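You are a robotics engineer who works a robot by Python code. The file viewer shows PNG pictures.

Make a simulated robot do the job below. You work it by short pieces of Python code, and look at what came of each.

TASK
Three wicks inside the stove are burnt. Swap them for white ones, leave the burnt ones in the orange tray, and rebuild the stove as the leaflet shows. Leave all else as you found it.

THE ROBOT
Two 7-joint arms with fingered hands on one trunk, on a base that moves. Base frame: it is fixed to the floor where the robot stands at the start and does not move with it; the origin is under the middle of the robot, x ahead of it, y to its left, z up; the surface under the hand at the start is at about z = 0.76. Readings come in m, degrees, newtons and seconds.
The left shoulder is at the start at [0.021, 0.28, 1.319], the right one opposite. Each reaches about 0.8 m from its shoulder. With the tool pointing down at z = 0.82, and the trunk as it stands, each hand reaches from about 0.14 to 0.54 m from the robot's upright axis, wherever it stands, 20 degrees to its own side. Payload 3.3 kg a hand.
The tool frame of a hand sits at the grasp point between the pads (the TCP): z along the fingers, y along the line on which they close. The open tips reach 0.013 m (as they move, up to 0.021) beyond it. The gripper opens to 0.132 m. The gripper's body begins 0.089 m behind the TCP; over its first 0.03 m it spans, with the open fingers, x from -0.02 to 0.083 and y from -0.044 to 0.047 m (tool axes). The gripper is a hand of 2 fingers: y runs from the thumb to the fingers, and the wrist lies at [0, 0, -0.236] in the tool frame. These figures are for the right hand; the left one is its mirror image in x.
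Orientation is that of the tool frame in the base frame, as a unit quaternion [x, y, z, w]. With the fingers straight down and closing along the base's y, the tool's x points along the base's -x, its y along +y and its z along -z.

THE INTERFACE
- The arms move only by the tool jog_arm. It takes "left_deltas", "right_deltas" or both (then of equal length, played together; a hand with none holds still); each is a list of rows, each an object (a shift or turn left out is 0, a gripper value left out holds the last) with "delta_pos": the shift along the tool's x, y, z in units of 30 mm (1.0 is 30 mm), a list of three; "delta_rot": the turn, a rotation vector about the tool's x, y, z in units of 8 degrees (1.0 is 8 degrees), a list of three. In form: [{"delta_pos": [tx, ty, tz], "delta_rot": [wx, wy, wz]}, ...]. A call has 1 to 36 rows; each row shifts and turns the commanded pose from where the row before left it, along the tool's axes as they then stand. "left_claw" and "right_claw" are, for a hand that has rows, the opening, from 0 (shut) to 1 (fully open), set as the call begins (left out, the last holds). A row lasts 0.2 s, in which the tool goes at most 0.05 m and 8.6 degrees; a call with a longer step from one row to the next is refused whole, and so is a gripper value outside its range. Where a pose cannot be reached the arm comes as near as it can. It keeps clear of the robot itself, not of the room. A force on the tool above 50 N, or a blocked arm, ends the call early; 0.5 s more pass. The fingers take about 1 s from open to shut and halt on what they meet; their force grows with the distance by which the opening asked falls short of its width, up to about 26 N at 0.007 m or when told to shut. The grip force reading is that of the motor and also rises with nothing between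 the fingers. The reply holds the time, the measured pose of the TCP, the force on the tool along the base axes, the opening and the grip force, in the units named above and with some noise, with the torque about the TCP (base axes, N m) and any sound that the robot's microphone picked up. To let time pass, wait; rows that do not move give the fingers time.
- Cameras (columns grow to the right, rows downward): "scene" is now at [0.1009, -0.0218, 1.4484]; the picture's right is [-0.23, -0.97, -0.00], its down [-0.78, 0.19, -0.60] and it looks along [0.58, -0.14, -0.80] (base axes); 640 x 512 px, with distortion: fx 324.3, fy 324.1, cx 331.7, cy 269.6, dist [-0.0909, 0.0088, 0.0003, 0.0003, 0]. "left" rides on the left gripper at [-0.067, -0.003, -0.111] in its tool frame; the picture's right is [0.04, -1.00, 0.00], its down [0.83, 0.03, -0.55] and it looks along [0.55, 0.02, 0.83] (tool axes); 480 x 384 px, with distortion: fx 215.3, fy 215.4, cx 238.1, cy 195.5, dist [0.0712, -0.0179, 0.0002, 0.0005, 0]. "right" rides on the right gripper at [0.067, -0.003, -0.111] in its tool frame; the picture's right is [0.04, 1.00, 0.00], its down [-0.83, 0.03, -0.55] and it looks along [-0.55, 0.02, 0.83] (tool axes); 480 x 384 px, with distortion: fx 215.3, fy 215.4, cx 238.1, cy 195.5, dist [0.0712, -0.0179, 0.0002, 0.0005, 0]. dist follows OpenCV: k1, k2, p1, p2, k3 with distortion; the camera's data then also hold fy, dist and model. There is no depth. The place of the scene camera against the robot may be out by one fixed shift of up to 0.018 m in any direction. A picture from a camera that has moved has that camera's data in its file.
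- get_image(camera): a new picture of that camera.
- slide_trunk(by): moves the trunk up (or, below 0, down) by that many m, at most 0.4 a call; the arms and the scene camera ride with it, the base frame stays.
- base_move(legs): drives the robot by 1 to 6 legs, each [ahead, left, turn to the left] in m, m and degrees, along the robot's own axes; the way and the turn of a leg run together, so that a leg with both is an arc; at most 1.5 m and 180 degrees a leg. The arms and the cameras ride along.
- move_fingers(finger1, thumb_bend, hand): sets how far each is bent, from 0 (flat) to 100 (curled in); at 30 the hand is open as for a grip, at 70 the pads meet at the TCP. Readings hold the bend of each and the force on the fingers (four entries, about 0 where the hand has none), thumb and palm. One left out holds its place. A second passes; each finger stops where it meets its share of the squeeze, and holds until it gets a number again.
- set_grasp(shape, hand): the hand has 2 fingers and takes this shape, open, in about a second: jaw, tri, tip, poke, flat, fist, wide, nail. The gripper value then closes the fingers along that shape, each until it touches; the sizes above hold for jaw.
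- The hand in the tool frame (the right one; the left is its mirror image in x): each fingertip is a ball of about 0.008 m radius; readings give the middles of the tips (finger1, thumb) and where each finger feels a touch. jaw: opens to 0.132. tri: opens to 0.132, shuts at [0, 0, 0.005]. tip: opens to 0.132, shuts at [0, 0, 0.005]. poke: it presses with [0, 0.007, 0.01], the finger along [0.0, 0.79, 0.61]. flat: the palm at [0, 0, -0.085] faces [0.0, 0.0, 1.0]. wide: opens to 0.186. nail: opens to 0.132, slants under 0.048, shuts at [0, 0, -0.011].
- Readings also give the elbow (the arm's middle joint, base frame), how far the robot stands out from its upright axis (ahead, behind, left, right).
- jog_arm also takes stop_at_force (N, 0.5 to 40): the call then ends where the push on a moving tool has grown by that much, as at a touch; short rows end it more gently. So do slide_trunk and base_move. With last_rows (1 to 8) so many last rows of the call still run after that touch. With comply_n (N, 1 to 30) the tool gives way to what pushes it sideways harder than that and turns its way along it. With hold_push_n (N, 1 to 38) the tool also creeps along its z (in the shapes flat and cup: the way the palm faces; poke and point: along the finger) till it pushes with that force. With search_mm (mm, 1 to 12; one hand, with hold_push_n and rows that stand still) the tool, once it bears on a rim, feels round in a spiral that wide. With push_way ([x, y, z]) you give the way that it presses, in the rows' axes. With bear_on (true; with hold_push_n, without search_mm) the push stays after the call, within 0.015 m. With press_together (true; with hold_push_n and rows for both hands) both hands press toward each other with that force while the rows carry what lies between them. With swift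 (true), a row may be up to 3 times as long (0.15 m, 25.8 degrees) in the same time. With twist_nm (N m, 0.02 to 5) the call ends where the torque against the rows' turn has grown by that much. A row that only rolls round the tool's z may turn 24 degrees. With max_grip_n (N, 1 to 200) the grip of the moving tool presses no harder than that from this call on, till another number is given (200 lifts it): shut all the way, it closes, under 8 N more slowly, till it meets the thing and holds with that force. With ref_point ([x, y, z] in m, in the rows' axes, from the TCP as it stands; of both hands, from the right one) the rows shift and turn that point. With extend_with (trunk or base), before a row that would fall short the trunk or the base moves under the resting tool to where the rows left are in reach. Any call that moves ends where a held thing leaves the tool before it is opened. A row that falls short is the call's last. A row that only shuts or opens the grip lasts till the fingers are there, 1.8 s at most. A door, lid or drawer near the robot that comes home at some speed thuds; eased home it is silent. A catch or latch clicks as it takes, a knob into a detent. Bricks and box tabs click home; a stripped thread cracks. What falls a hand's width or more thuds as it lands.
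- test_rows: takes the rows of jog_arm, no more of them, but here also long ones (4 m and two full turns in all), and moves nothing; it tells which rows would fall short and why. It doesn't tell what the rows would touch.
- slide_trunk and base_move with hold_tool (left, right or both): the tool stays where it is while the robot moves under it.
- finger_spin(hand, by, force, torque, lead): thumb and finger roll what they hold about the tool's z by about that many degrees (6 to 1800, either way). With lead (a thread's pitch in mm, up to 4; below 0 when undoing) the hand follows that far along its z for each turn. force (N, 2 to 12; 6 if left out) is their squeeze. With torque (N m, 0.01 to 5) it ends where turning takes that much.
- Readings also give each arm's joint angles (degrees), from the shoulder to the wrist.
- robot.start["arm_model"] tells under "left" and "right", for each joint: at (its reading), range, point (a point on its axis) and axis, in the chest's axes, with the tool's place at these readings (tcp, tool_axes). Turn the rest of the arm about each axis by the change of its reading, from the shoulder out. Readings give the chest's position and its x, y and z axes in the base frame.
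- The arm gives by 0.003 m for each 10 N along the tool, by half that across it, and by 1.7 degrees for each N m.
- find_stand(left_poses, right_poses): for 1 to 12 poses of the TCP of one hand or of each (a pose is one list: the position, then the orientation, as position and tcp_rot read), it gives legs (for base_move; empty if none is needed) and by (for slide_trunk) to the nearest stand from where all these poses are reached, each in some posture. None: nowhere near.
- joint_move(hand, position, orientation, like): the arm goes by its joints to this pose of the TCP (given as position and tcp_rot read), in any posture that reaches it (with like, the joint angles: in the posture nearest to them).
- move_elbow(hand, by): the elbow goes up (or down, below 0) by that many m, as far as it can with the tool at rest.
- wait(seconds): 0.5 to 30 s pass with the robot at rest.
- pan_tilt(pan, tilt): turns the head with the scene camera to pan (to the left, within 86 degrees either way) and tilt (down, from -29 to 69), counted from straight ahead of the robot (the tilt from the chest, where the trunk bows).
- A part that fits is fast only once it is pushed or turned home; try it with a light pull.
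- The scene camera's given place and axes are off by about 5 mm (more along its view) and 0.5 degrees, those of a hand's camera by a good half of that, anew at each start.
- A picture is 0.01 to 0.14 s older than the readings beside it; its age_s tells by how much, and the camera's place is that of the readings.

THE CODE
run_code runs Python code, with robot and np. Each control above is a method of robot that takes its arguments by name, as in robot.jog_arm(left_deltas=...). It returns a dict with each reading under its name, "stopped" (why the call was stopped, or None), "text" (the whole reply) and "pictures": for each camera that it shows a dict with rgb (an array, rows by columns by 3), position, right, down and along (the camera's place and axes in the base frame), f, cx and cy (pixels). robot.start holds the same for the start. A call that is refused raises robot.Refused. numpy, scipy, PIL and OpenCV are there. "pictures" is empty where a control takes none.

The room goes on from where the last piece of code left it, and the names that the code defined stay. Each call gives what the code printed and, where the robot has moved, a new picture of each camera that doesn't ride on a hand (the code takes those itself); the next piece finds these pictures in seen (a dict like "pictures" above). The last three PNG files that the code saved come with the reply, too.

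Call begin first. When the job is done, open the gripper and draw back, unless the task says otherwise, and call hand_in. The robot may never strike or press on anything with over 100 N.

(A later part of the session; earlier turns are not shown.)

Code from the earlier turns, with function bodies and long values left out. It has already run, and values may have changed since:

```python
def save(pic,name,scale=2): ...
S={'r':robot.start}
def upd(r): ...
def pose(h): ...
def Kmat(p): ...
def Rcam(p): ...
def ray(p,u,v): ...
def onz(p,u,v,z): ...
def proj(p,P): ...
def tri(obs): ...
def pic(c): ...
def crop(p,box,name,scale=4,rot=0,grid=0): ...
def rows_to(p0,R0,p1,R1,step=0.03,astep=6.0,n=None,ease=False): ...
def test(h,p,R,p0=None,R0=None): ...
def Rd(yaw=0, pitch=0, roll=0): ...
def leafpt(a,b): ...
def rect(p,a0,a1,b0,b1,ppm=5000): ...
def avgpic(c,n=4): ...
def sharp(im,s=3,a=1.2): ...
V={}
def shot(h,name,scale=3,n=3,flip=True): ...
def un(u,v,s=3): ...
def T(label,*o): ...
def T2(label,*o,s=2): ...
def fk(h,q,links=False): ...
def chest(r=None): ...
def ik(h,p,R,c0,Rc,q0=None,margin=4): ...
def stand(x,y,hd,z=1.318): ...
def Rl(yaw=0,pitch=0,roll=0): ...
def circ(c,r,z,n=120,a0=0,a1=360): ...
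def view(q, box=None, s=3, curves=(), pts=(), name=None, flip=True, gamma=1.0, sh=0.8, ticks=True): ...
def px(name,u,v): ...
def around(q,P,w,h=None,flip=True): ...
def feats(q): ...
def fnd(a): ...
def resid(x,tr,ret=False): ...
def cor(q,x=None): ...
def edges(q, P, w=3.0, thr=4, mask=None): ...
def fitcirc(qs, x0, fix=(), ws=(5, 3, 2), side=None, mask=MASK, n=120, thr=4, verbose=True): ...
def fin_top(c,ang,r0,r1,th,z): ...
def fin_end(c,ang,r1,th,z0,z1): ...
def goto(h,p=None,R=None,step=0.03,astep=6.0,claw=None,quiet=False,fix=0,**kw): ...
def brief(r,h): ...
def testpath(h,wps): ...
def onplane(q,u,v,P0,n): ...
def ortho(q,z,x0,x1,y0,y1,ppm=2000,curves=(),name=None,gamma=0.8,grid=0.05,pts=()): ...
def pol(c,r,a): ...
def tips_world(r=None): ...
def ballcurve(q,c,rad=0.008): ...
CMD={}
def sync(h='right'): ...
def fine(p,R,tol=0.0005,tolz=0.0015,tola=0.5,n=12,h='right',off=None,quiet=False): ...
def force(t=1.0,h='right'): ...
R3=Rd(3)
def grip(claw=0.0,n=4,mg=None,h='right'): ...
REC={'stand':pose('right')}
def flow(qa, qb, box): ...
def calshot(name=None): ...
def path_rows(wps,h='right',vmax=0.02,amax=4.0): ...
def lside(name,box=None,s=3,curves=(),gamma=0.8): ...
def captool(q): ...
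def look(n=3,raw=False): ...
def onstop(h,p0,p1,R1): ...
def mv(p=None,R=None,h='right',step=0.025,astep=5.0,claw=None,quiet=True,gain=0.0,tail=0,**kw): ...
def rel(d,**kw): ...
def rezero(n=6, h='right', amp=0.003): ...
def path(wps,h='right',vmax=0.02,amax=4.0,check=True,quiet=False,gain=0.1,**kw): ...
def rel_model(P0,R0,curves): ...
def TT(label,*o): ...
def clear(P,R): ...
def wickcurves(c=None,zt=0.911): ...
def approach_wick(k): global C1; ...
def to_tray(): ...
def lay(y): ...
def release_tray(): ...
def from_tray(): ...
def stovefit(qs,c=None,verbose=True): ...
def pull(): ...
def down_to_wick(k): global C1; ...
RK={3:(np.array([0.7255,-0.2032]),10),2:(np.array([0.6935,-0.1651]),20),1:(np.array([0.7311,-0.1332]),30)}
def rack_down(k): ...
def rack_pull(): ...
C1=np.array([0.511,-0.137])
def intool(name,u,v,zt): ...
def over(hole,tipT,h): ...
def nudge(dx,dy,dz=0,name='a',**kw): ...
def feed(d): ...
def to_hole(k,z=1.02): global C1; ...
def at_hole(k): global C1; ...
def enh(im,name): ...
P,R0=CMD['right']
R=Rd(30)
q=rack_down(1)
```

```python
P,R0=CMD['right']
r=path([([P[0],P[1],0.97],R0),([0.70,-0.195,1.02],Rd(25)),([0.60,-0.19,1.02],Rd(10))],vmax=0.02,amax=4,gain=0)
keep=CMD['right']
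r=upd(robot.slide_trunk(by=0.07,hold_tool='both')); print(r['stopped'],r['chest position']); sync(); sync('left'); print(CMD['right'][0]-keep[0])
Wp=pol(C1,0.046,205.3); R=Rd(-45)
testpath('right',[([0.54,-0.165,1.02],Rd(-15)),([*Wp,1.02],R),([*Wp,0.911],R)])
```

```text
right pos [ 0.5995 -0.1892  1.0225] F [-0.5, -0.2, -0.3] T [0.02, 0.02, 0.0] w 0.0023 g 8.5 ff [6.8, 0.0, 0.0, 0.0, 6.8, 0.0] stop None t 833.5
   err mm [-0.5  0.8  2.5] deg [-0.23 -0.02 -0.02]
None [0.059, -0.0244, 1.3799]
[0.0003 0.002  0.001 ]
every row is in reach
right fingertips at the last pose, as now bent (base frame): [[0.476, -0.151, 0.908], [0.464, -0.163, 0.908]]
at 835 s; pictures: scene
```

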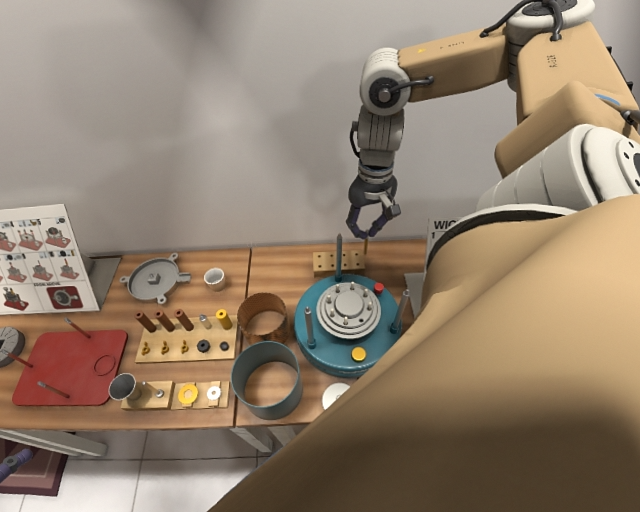

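```python
r=path([([0.54,-0.165,1.02],Rd(-15)),([*Wp,1.02],R)],vmax=0.015,amax=4,gain=0)
if not r['bad']: r=at_hole(2)
print(C1)
```

```text
right pos [ 0.4703 -0.1576  1.0213] F [0.2, 0.0, -0.4] T [-0.01, -0.02, 0.01] w 0.0023 g 7.9 ff [6.8, 0.0, 0.0, 0.0, 6.7, 0.0] stop None t 839.4
   err mm [ 0.3 -1.   1.3] deg [-0.15 -0.06  0.08]
circle [ 0.5107 -0.1357  0.8706  0.0741] n 117 med 0.1
right pos [ 0.4695 -0.1554  0.9874] F [-0.1, 0.7, 0.0] T [-0.01, 0.01, 0.02] w 0.0023 g 3.8 ff [3.6, 0.1, 0.0, 0.0, 3.7, 0.0] stop None t 841.8
   err mm [ 0.4 -0.   2.4] deg [0.26 0.02 0.08]
circle [ 0.5107 -0.1364  0.8695  0.0741] n 103 med 0.13
circle [ 0.5106 -0.1365  0.8706  0.0741] n 103 med 0.2
[ 0.5106 -0.1365]
at 842 s; pictures: scene, a.png
```

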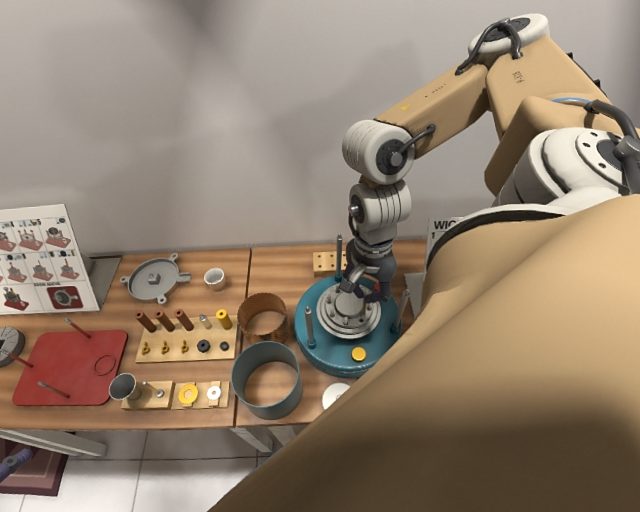

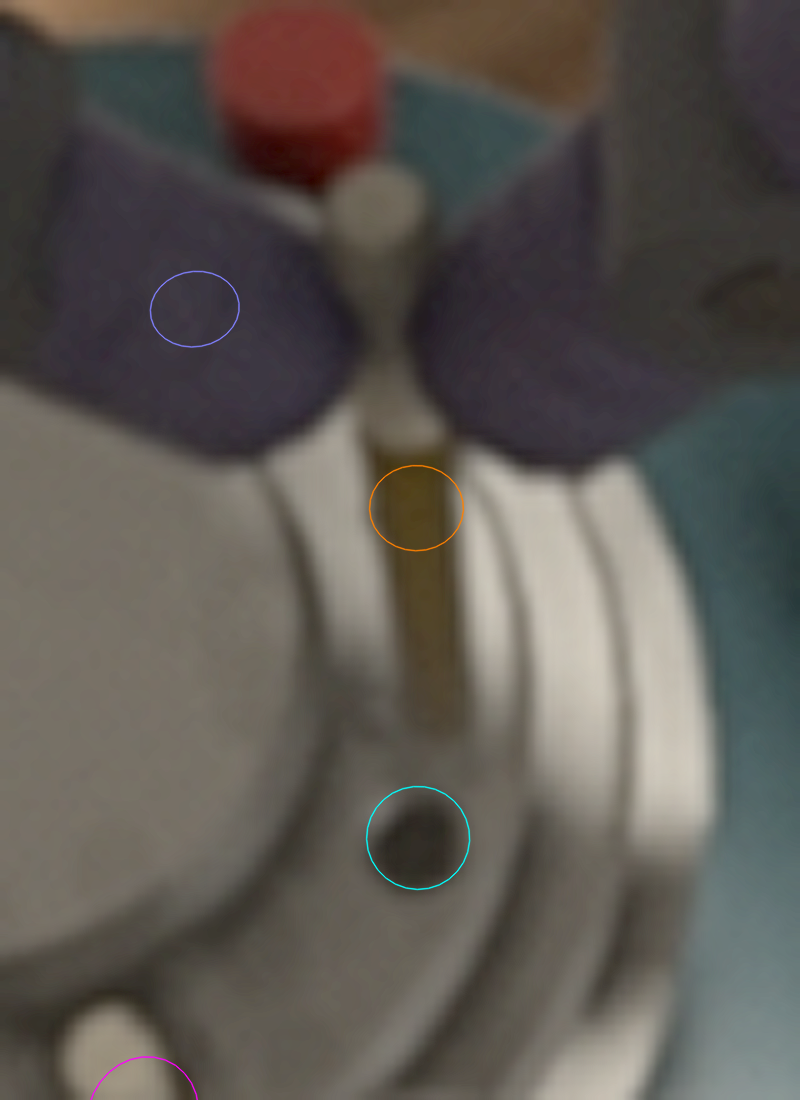

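```python
tipT=intool('a',438,715,0.072); hole=onz(*px('a',414,837),0.886); print(tipT,hole,pol(C1,0.046,205.3))
r=mv(over(hole,tipT,0.002),None,step=0.003,stop_at_force=1.5,quiet=False)
q=look(); im=view(q,(215,205,265,265),16,name='a',gamma=0.7)
enh(im,'b')
```

```text
[-0.0026 -0.0023  0.072 ] [ 0.4693 -0.1559  0.886 ] [ 0.4691 -0.1562]
right pos [ 0.4679 -0.1532  0.9634] F [0.1, 0.3, 0.1] T [-0.01, -0.01, -0.03] w 0.0023 g 4.0 ff [3.6, 0.1, 0.0, 0.0, 3.5, 0.0] stop None t 844.3
   err mm [-1.2 -0.7  1.4] deg [0.3  0.12 0.23]
at 845 s; pictures: scene, a.png, b.png
```

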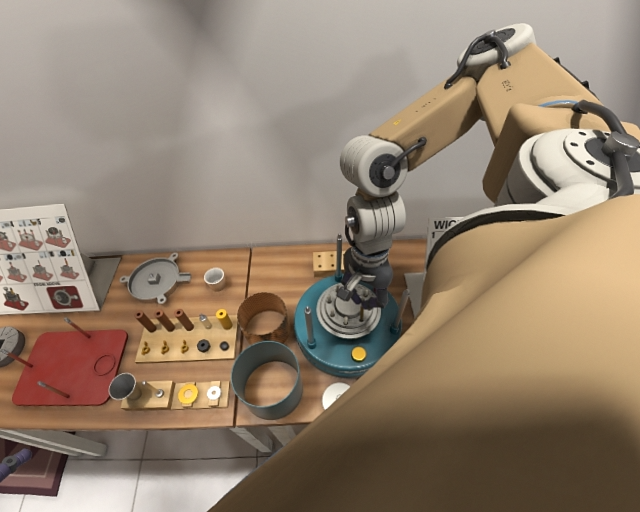

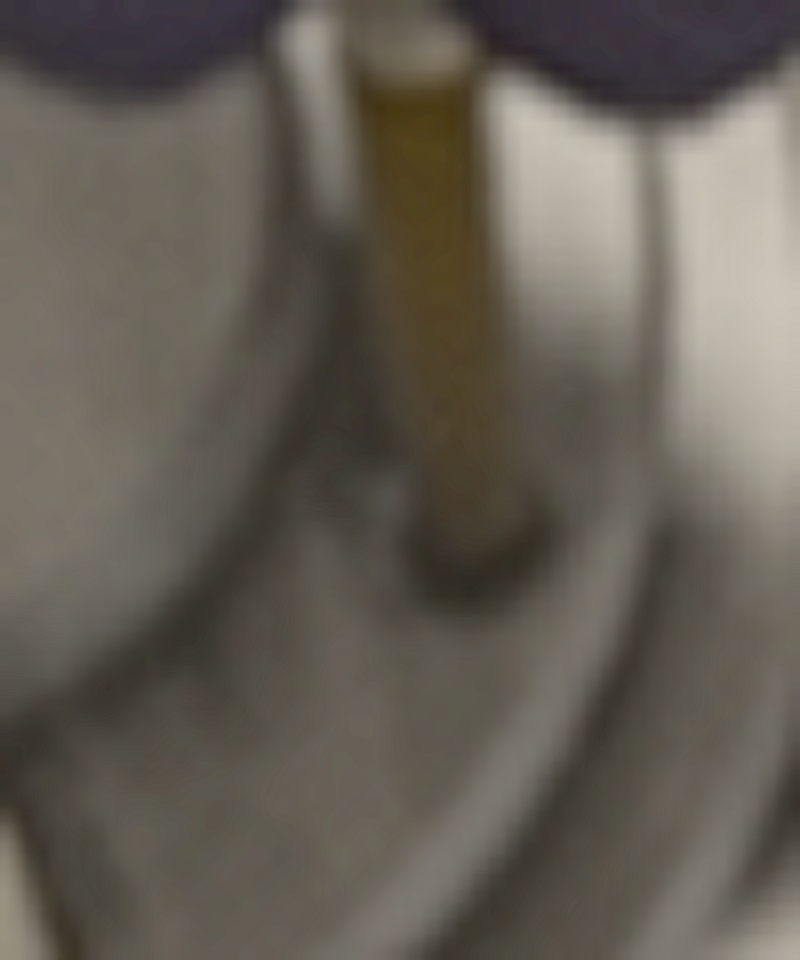

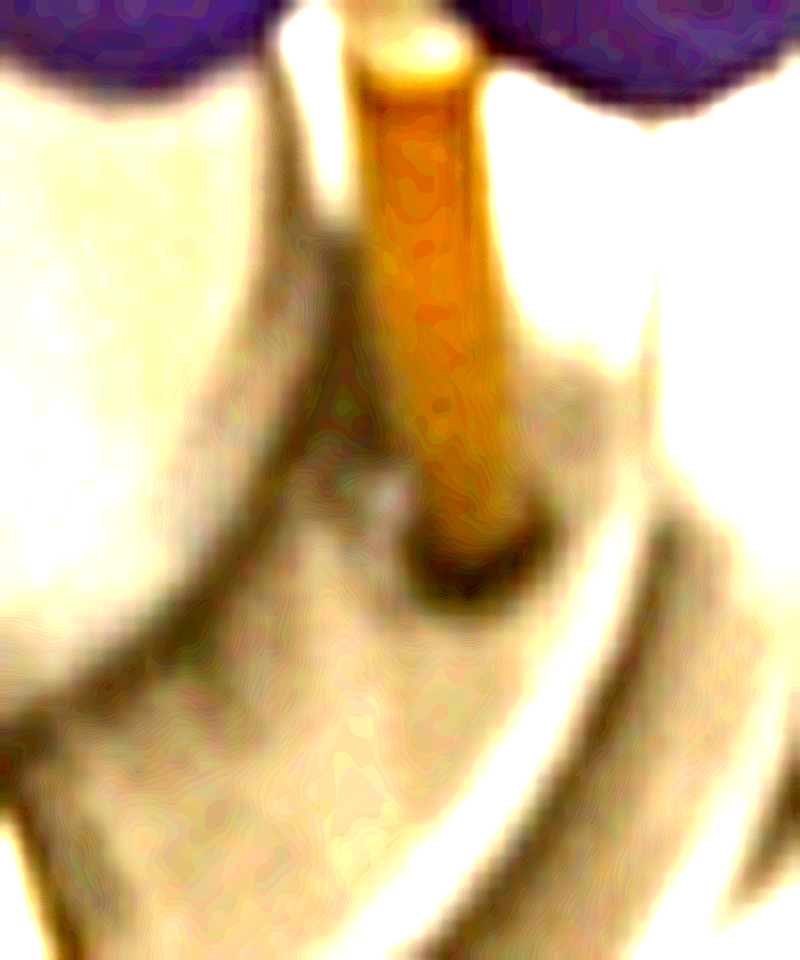

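```python
r=rel([0,0,-0.014],step=0.001,stop_at_force=1.5,quiet=False)
q=look(); view(q,(200,165,280,275),10,name='a',gamma=0.7)
```

```text
right pos [ 0.4679 -0.1526  0.9507] F [-0.9, 0.3, -0.4] T [-0.01, 0.03, -0.01] w 0.0011 g 3.5 ff [3.6, 0.0, 0.0, 0.0, 3.6, 0.1] stop None t 848.1
   err mm [-1.2 -0.1  2.7] deg [0.3  0.12 0.23]
at 849 s; pictures: scene, a.png
```

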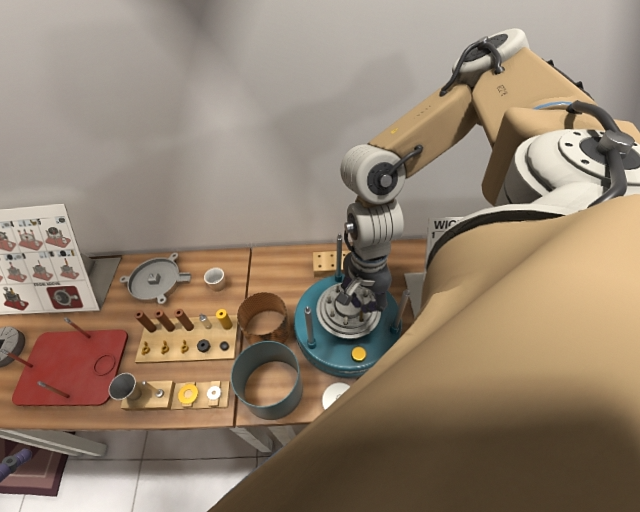

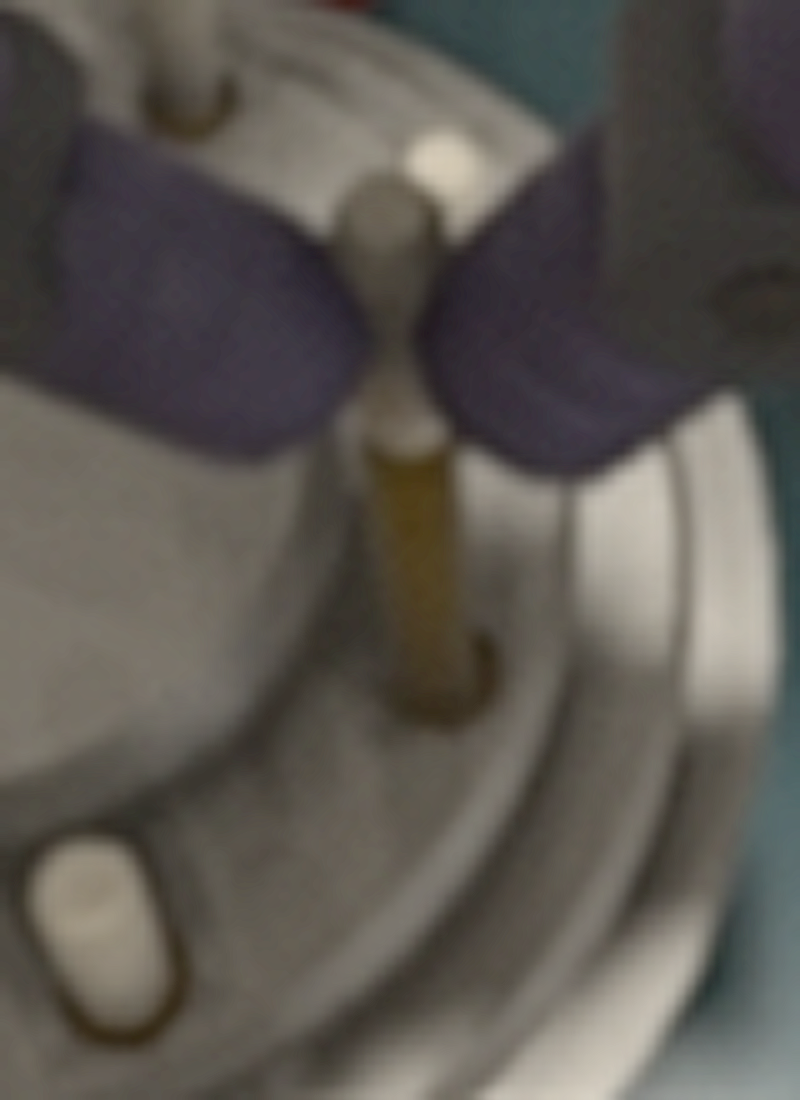

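```python
topT=intool('a',385,210,-0.008); holeT=intool('a',440,676,0.9495-0.886); print(topT,holeT)
d=(holeT-topT)[:2]*np.array([1,0.85])+np.array([0.0012,0]); print(d)
r=feed(np.clip(d,-0.003,0.003)); print(force(0.6))
```

```text
[-0.0015  0.0014 -0.008 ] [-0.0027 -0.0024  0.0635]
[-0.     -0.0032]
right pos [ 0.4661 -0.1538  0.9385] F [0.8, 0.7, 0.9] T [0.0, -0.01, 0.02] w 0.0011 g 4.1 ff [3.6, 0.0, 0.0, 0.0, 3.7, 0.0] stop None t 850.7
   err mm [-0.9  0.8  3.5] deg [0.3  0.12 0.23]
right pos [ 0.4678 -0.155   0.9141] F [0.0, 0.6, 0.6] T [-0.04, 0.02, 0.0] w 0.0003 g 3.7 ff [3.5, 0.0, 0.1, 0.0, 4.1, 0.0] stop None t 854.3
   err mm [ 0.8 -0.4  2.6] deg [ 0.21 -0.09 -0.03]
(array([-1.9,  0.3,  0.3]), array([ 0.  , -0.01,  0.03]))
at 855 s; pictures: scene, a.png
```

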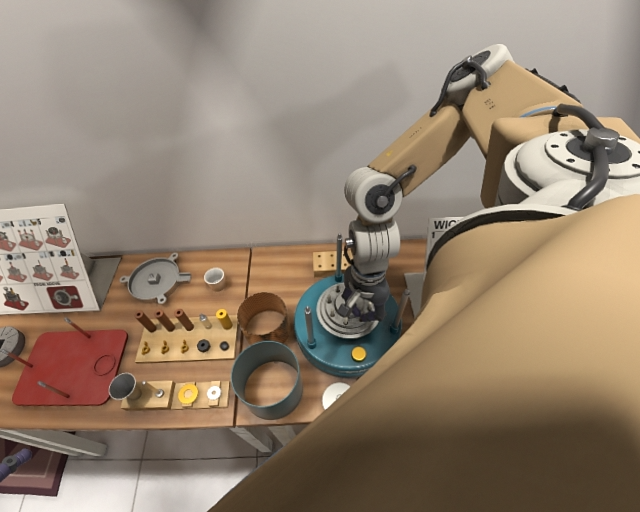

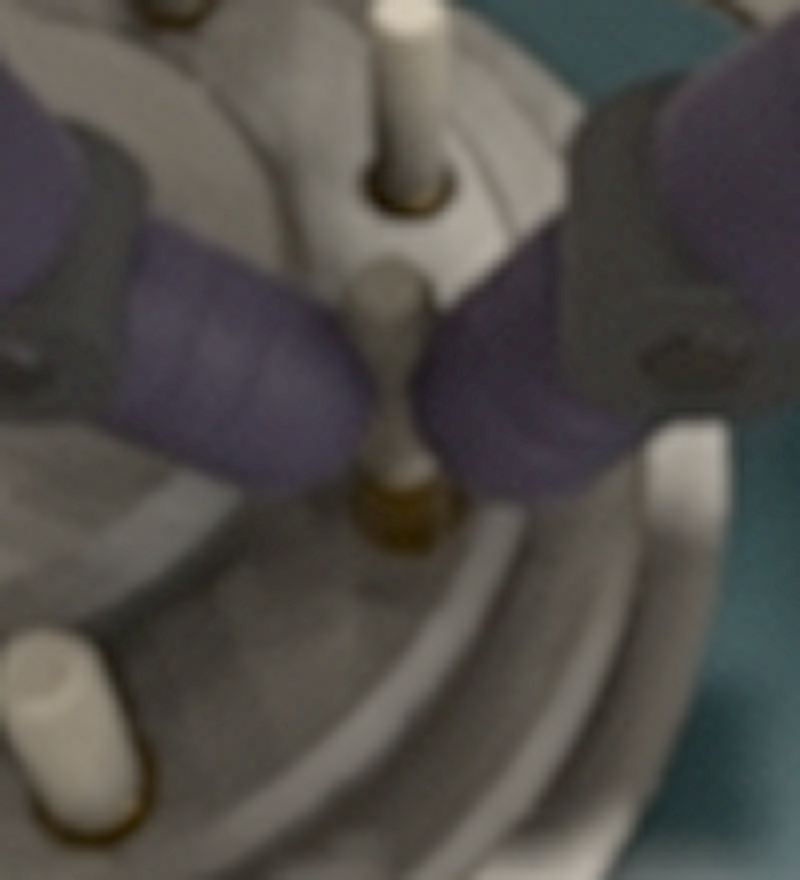

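```python
r=grip(0.13,4)
r=rel([0,0,0.03],step=0.005,quiet=False,stop_at_force=4)
q=look(); C1=stovefit([q]); tops=[circ(pol(C1,0.046,25.3+45*k),0.0035,0.911,30) for k in range(8)]
view(q,(100,140,320,330),5,tops,name='a',gamma=0.7)
P,R0=CMD['right']
r=path([([P[0],P[1],1.03],R0),([*C1,1.05],R3)],vmax=0.015,gain=0)
r=grip(0.7,4)
q=look(); C1=stovefit([q]); tops=[circ(pol(C1,0.046,25.3+45*k),0.0035,0.911,30) for k in range(8)]
view(q,(160,190,320,340),6,name='b',gamma=0.7); V['wicks_done']=q
view(q,(160,190,320,340),6,tops,name='c',gamma=0.7)
```

```text
right pos [ 0.4682 -0.1552  0.9139] F [0.0, -0.4, -0.7] T [0.01, -0.03, 0.0] w 0.0175 g 0.0 ff [0.0, 0.0, 0.0, 0.0, 0.1, 0.0] stop None t 857.0
   tips [[0.0004, 0.0176, 0.0053], [-0.0002, -0.0172, 0.0053]]
right pos [ 0.4668 -0.1539  0.9428] F [-0.7, -0.7, 0.0] T [-0.01, 0.02, -0.01] w 0.0175 g 0.0 ff [0.0, 0.1, 0.1, 0.0, 0.0, 0.0] stop None t 858.8
   err mm [-0.2  0.7  1.3] deg [ 0.51  0.04 -0.03]
circle [ 0.5101 -0.1377  0.8706  0.0741] n 106 med 0.5
right pos [ 0.5109 -0.1383  1.0524] F [-0.5, -0.8, 0.0] T [-0.02, -0.02, 0.03] w 0.0175 g 0.0 ff [0.0, 0.1, 0.0, 0.0, 0.0, 0.0] stop None t 864.1
   err mm [ 0.8 -0.6  2.4] deg [0.22 0.24 0.09]
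right pos [ 0.5108 -0.1384  1.0523] F [0.5, -0.5, -0.6] T [-0.01, 0.01, -0.02] w 0.0874 g 0.2 ff [0.0, 0.0, 0.0, 0.0, 0.0, 0.0] stop None t 869.9
   tips [[-0.0002, 0.0548, 0.0049], [-0.0004, -0.055, 0.0035]]
circle [ 0.5105 -0.1372  0.8706  0.0741] n 118 med 0.14
at 870 s; pictures: scene, a.png, b.png, c.png
```

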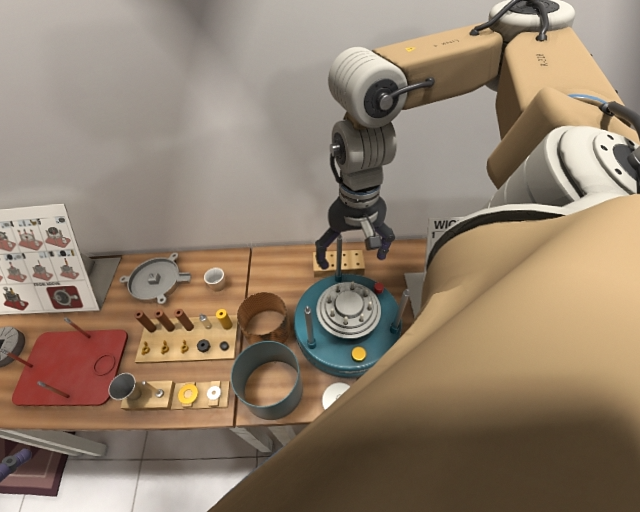

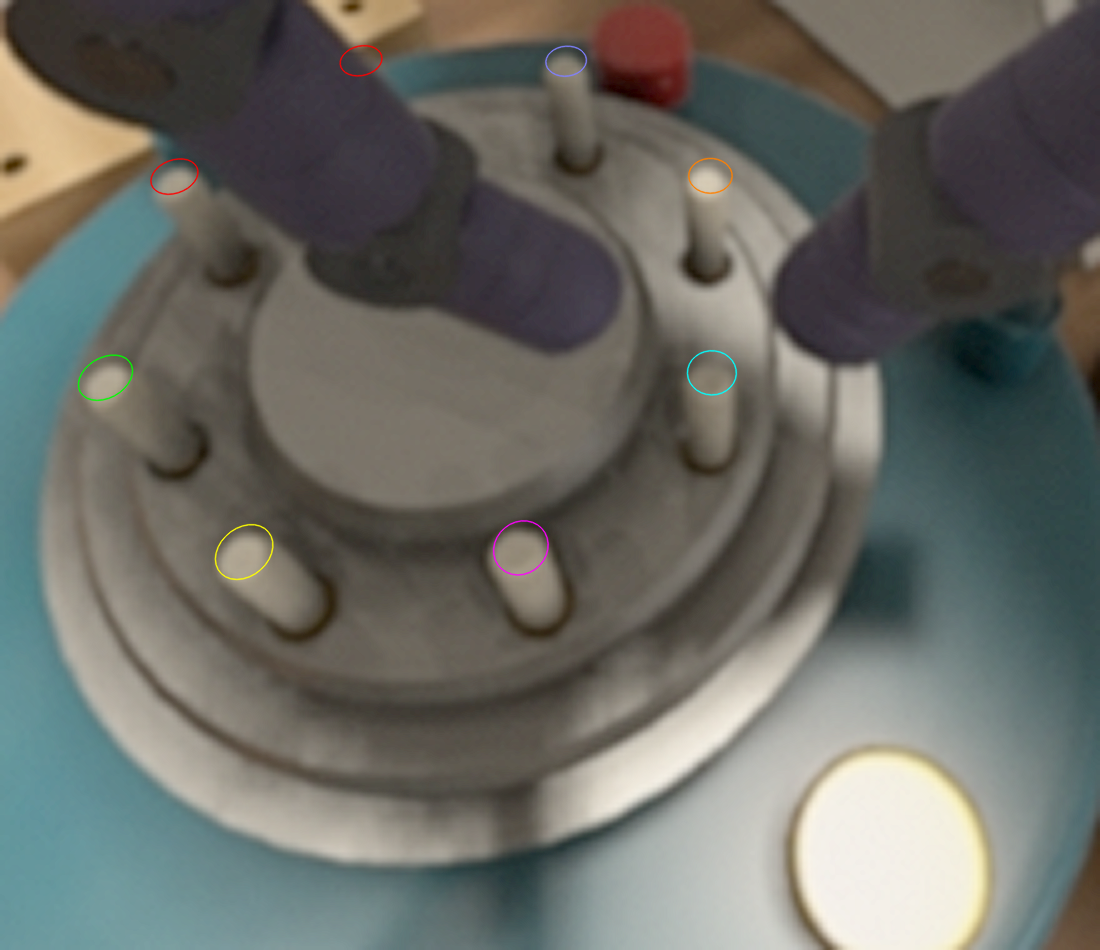

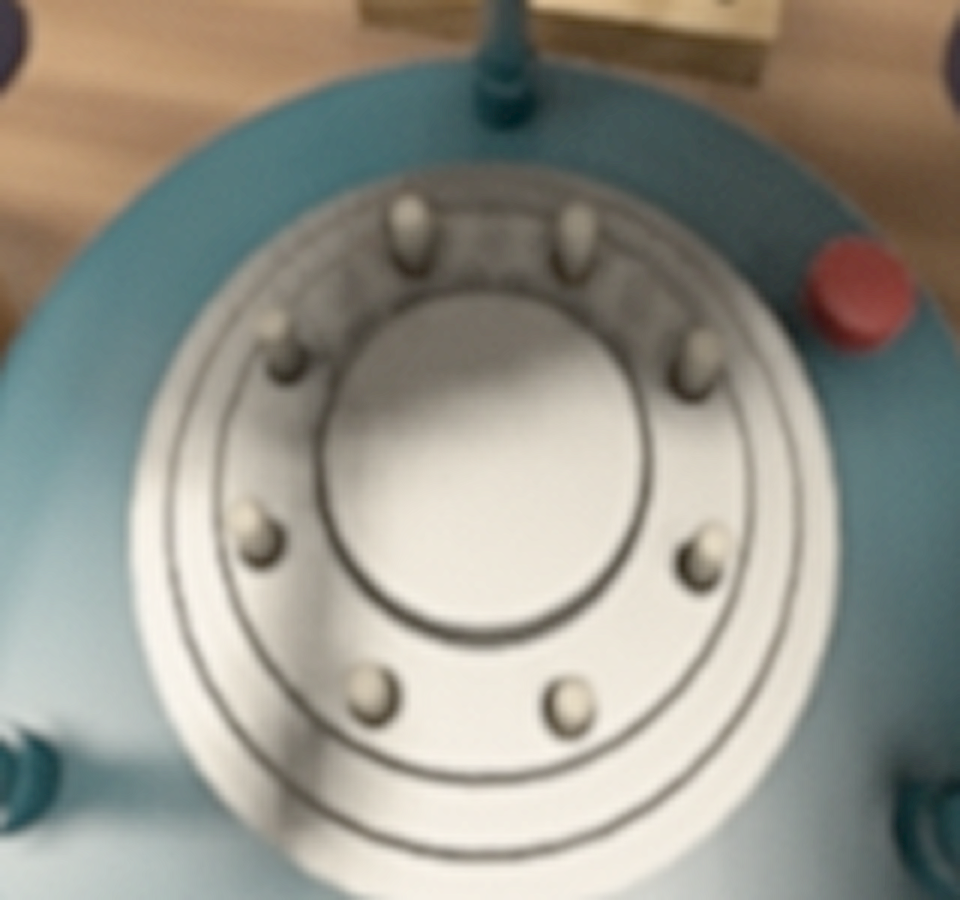

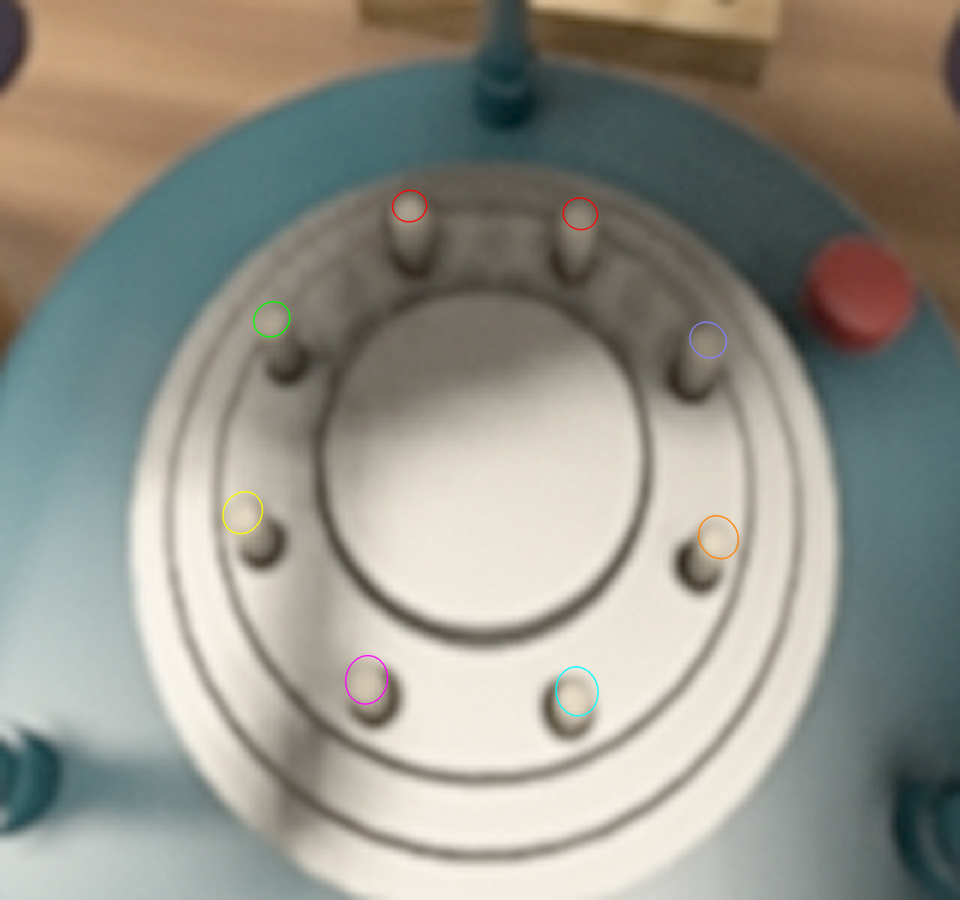

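```python
print(S['r']['chest position'], S['r']['robot x, y, heading'])
dz=1.41-S['r']['chest position'][2]
r=upd(robot.slide_trunk(by=dz,hold_tool='both')); sync(); sync('left'); print(r['stopped'],r['chest position'])
r=path([([0.53,-0.137,1.11],R3)],gain=0)
if not r['bad']:
    r=upd(robot.base_move(legs=[[0,0,-19]])); sync(); sync('left'); print(r['stopped'],r['robot x, y, heading'],CMD['right'][0],CMD['left'][0])
for k,v in REC.items(): print(k,v)
```

```text
[0.0596, -0.0241, 1.3793] [0.0571, -0.028, 43.1]
None [0.0603, -0.0258, 1.4097]
right pos [ 0.5291 -0.136   1.1106] F [0.0, 0.0, -0.2] T [-0.02, -0.02, 0.05] w 0.0875 g 0.1 ff [0.1, 0.1, 0.1, 0.0, 0.0, 0.1] stop None t 873.4
   err mm [-0.9  1.   0.6] deg [-0.11 -0.23 -0.36]
None [0.0565, -0.0223, 24.5] [ 0.4681 -0.2847  1.1098] [0.2999 0.2713 1.0406]
stand (array([ 0.5145, -0.1949,  1.0261]), Rotation.from_matrix(array([[-0.9986, -0.052 ,  0.0059],
                            [-0.052 ,  0.9986,  0.0022],
                            [-0.006 ,  0.0018, -1.    ]])))
plate (array([ 0.511 , -0.136 ,  1.0094]), Rotation.from_matrix(array([[-0.9986, -0.052 ,  0.0022],
                            [-0.052 ,  0.9986, -0.0059],
                            [-0.0018, -0.006 , -1.    ]])))
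plateB (array([ 0.3251, -0.5122,  0.7777]), Rotation.from_matrix(array([[-0.8476,  0.5306, -0.0044],
                            [ 0.5306,  0.8476, -0.0008],
                            [ 0.0033, -0.003 , -1.    ]])))
drum (array([ 0.5095, -0.1371,  0.9825]), Rotation.from_matrix(array([[-0.9985, -0.054 , -0.0039],
                            [-0.054 ,  0.9985, -0.0021],
                            [ 0.0041, -0.0019, -1.    ]])))
drumA (array([0.3861, 0.0597, 0.8754]), Rotation.from_matrix(array([[-0.9986, -0.052 ,  0.008 ],
                            [-0.052 ,  0.9986, -0.0018],
                            [-0.0079, -0.0022, -1.    ]])))
brown (array([ 0.5106, -0.1364,  0.9658]), Rotation.from_matrix(array([[-0.9986, -0.052 , -0.0001],
                            [-0.052 ,  0.9986,  0.002 ],
                            [-0.0001,  0.002 , -1.    ]])))
brownA (array([0.5422, 0.0656, 0.8503]), Rotation.from_matrix(array([[-0.9986, -0.052 ,  0.0042],
                            [-0.052 ,  0.9986, -0.0059],
                            [-0.0038, -0.0061, -1.    ]])))
cap (array([ 0.5105, -0.1363,  0.9788]), Rotation.from_matrix(array([[-0.9986, -0.0523,  0.    ],
                            [-0.0523,  0.9986,  0.    ],
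                            [-0.    ,  0.    , -1.    ]])))
capK (array([ 0.337 , -0.088 ,  0.7821]), Rotation.from_matrix(array([[-0.9986, -0.0523,  0.    ],
                            [-0.0523,  0.9986,  0.    ],
                            [-0.    ,  0.    , -1.    ]])))
inner (array([ 0.5108, -0.1368,  0.956 ]), Rotation.from_matrix(array([[-0.9986, -0.0523,  0.    ],
                            [-0.0523,  0.9986,  0.    ],
                            [-0.    ,  0.    , -1.    ]])))
innerB (array([ 0.3236, -0.5107,  0.8303]), Rotation.from_matrix(array([[-0.9397,  0.342 ,  0.    ],
                            [ 0.342 ,  0.9397,  0.    ],
                            [ 0.    ,  0.    , -1.    ]])))
at 875 s; pictures: scene
```

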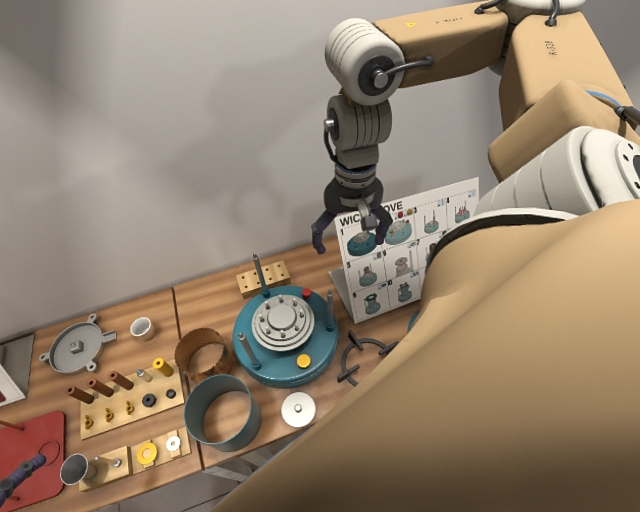

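```python
PB=np.array([0.3236,-0.5107]); Rb=Rd(-20)
r=path([([0.47,-0.33,1.10],R3),([0.42,-0.38,1.0],R3),([0.37,-0.45,0.92],Rd(-10)),([*PB,0.89],Rb)],gain=0)
q=look(); view(q,(120,130,360,340),4,[circ(PB,0.0365,0.835),circ(PB,0.0998,0.7626)],name='a',gamma=0.7)
view(V['innerB'],(120,130,360,340),4,[circ(PB,0.0365,0.835),circ(PB,0.0998,0.7626)],name='b',gamma=0.7); print(V['innerB']['tcp'][0])
```

```text
right pos [ 0.3241 -0.5093  0.8916] F [-0.2, 0.5, -0.6] T [0.02, -0.01, 0.03] w 0.0875 g 0.0 ff [0.1, 0.0, 0.1, 0.0, 0.0, 0.0] stop None t 880.4
   err mm [0.5 1.4 1.6] deg [ 0.    0.   -0.15]
[ 0.3236 -0.5107  0.8803]
at 881 s; pictures: scene, a.png, b.png
```

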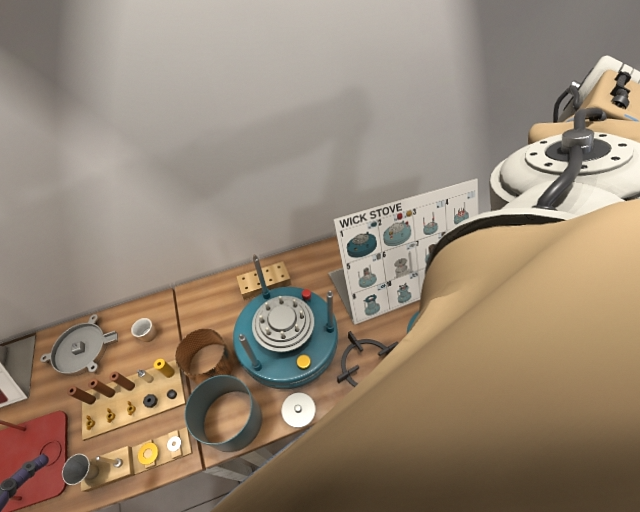

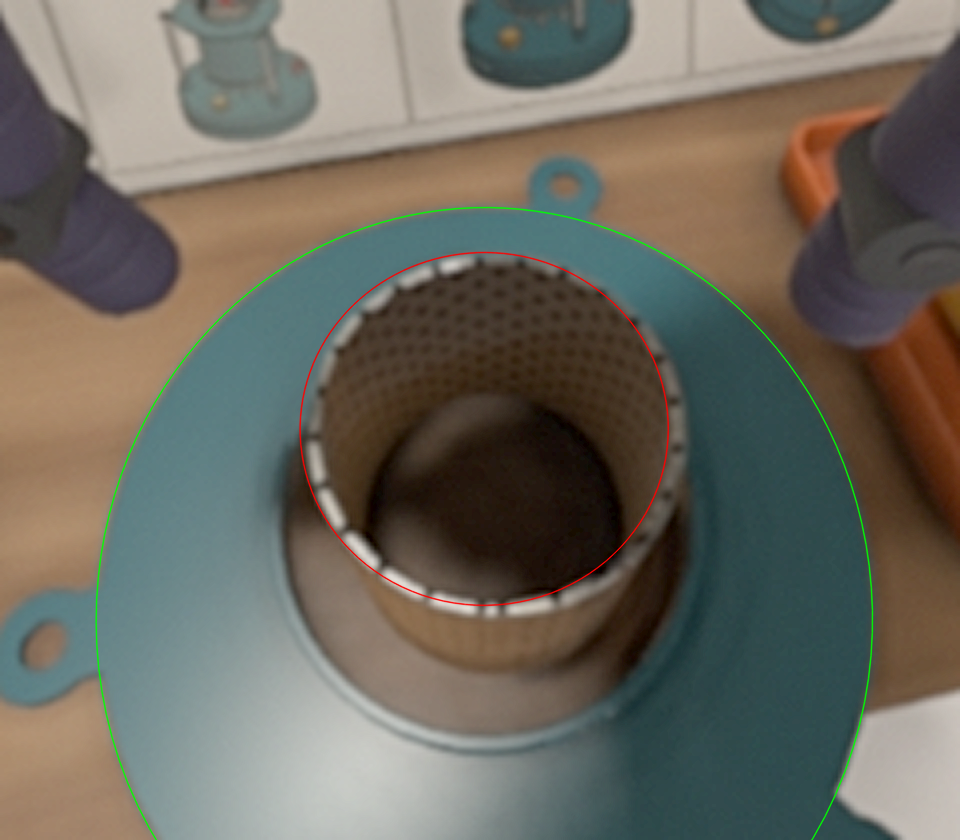

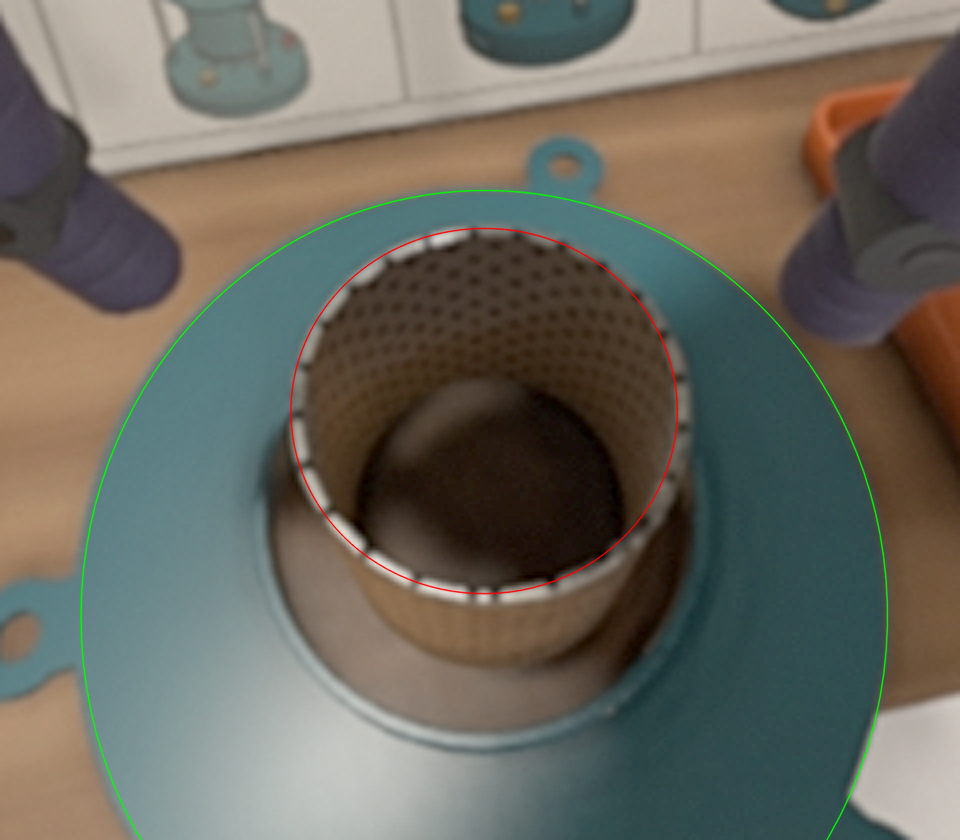

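```python
def rimfit(name,pts,z):
    P=np.array([onz(*px(name,u,v),z) for u,v in pts])[:,:2]
    A=np.c_[2*P,np.ones(len(P))]; s=np.linalg.lstsq(A,(P**2).sum(1),rcond=None)[0]; c=s[:2]; r=np.sqrt(s[2]+c@c)
    print('rim',c,round(r,4),np.round((np.linalg.norm(P-c,axis=1)-r)*1000,1)); return c,r
view(q,(120,130,360,340),4,name='a',gamma=0.7)
for z in (0.835,0.838): c,rr=rimfit('a',[(306,432),(687,432),(492,253),(492,617),(355,558),(378,287)],z)
IS=c
view(V['inner_grip'],(120,70,360,330),4,name='b',gamma=0.7); print(V['inner_grip']['tcp'][0])
```

```text
rim [ 0.322  -0.5126] 0.0376 [-0.2  0.2 -0.5 -0.1  0.1  0.5]
rim [ 0.3209 -0.5122] 0.0369 [-0.2  0.2 -0.5 -0.1  0.1  0.5]
[ 0.5108 -0.1368  0.956 ]
at 881 s; pictures: a.png, b.png
```

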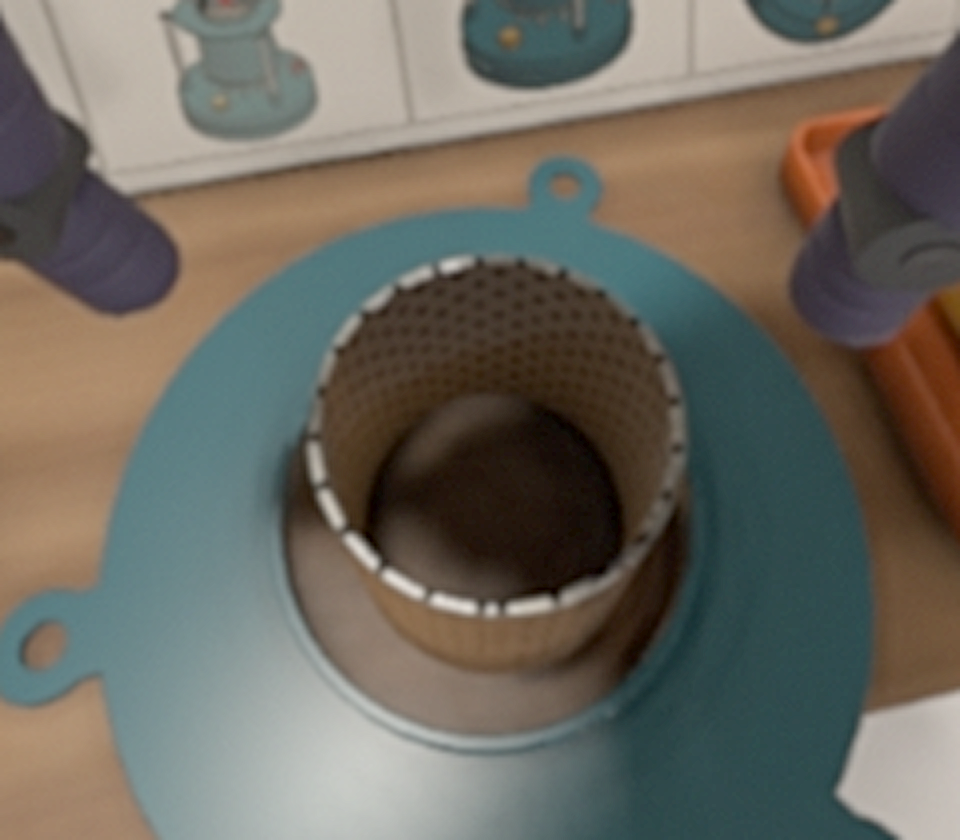

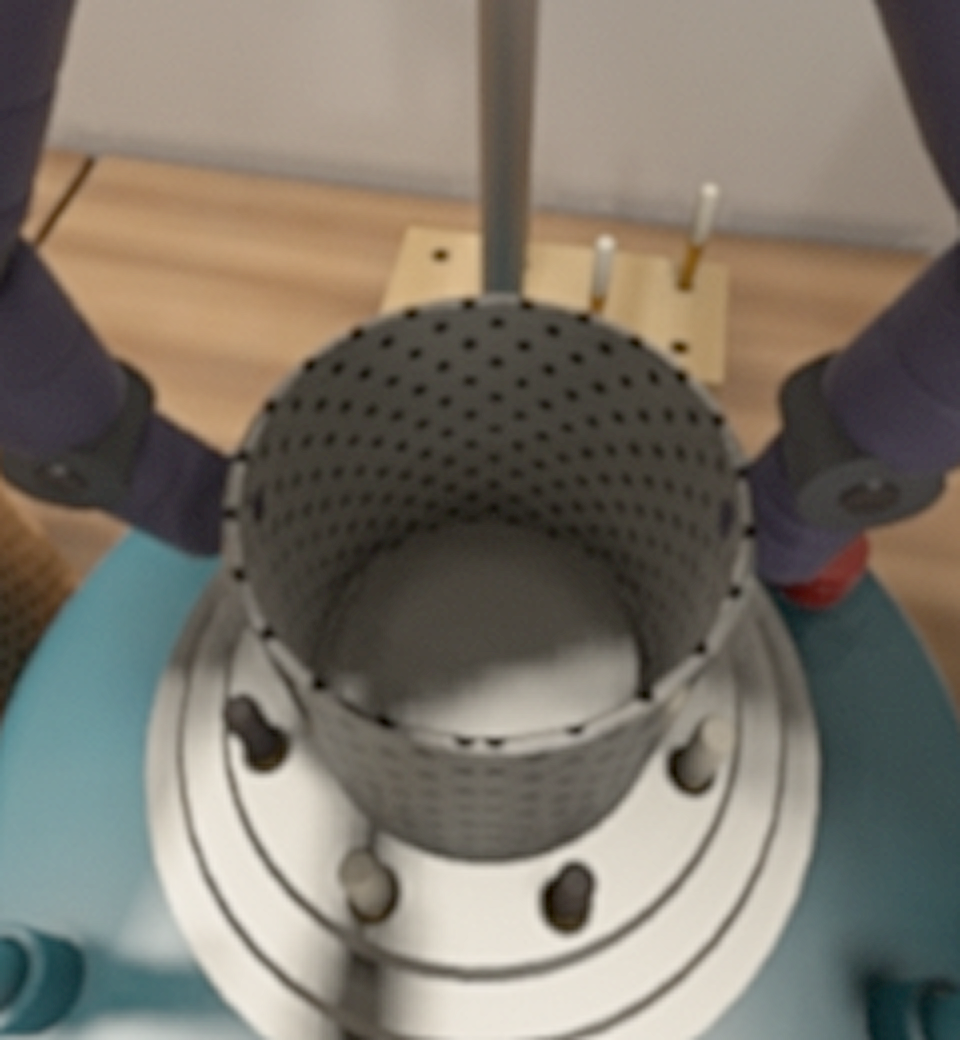

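```python
IS=np.array([0.322,-0.5125])
r=mv([*IS,0.86],Rb,step=0.008,claw=0.7)
r=mv([*IS,0.830],Rb,step=0.004,stop_at_force=3,quiet=False)
q=look(); view(q,(120,70,360,330),4,name='a',gamma=0.7)
def rimT(name,pts,zt):
    P=np.array([intool(name,u,v,zt) for u,v in pts])[:,:2]
    A=np.c_[2*P,np.ones(len(P))]; s=np.linalg.lstsq(A,(P**2).sum(1),rcond=None)[0]; c=s[:2]; r=np.sqrt(s[2]+c@c)
    print('rimT',np.round(c*1000,1),round(r,4),np.round((np.linalg.norm(P-c,axis=1)-r)*1000,1)); return c,r
view(V['inner_grip'],(120,70,360,330),4,name='b',gamma=0.7)
rimT('b',[(222,515),(755,530),(495,294),(485,755),(305,362),(690,372)],-0.005)
```

```text
right pos [ 0.3208 -0.5102  0.831 ] F [-0.2, -0.3, 0.2] T [-0.01, 0.02, 0.01] w 0.0875 g 0.0 ff [0.0, 0.0, 0.1, 0.0, 0.0, 0.0] stop None t 884.3
   err mm [-1.2  2.3  1. ] deg [ 0.02  0.11 -0.15]
rimT [ 0.1 -1. ] 0.0374 [ 0.1 -0.4  0.4  0.2 -0.5  0.1]
at 885 s; pictures: scene, a.png, b.png
```

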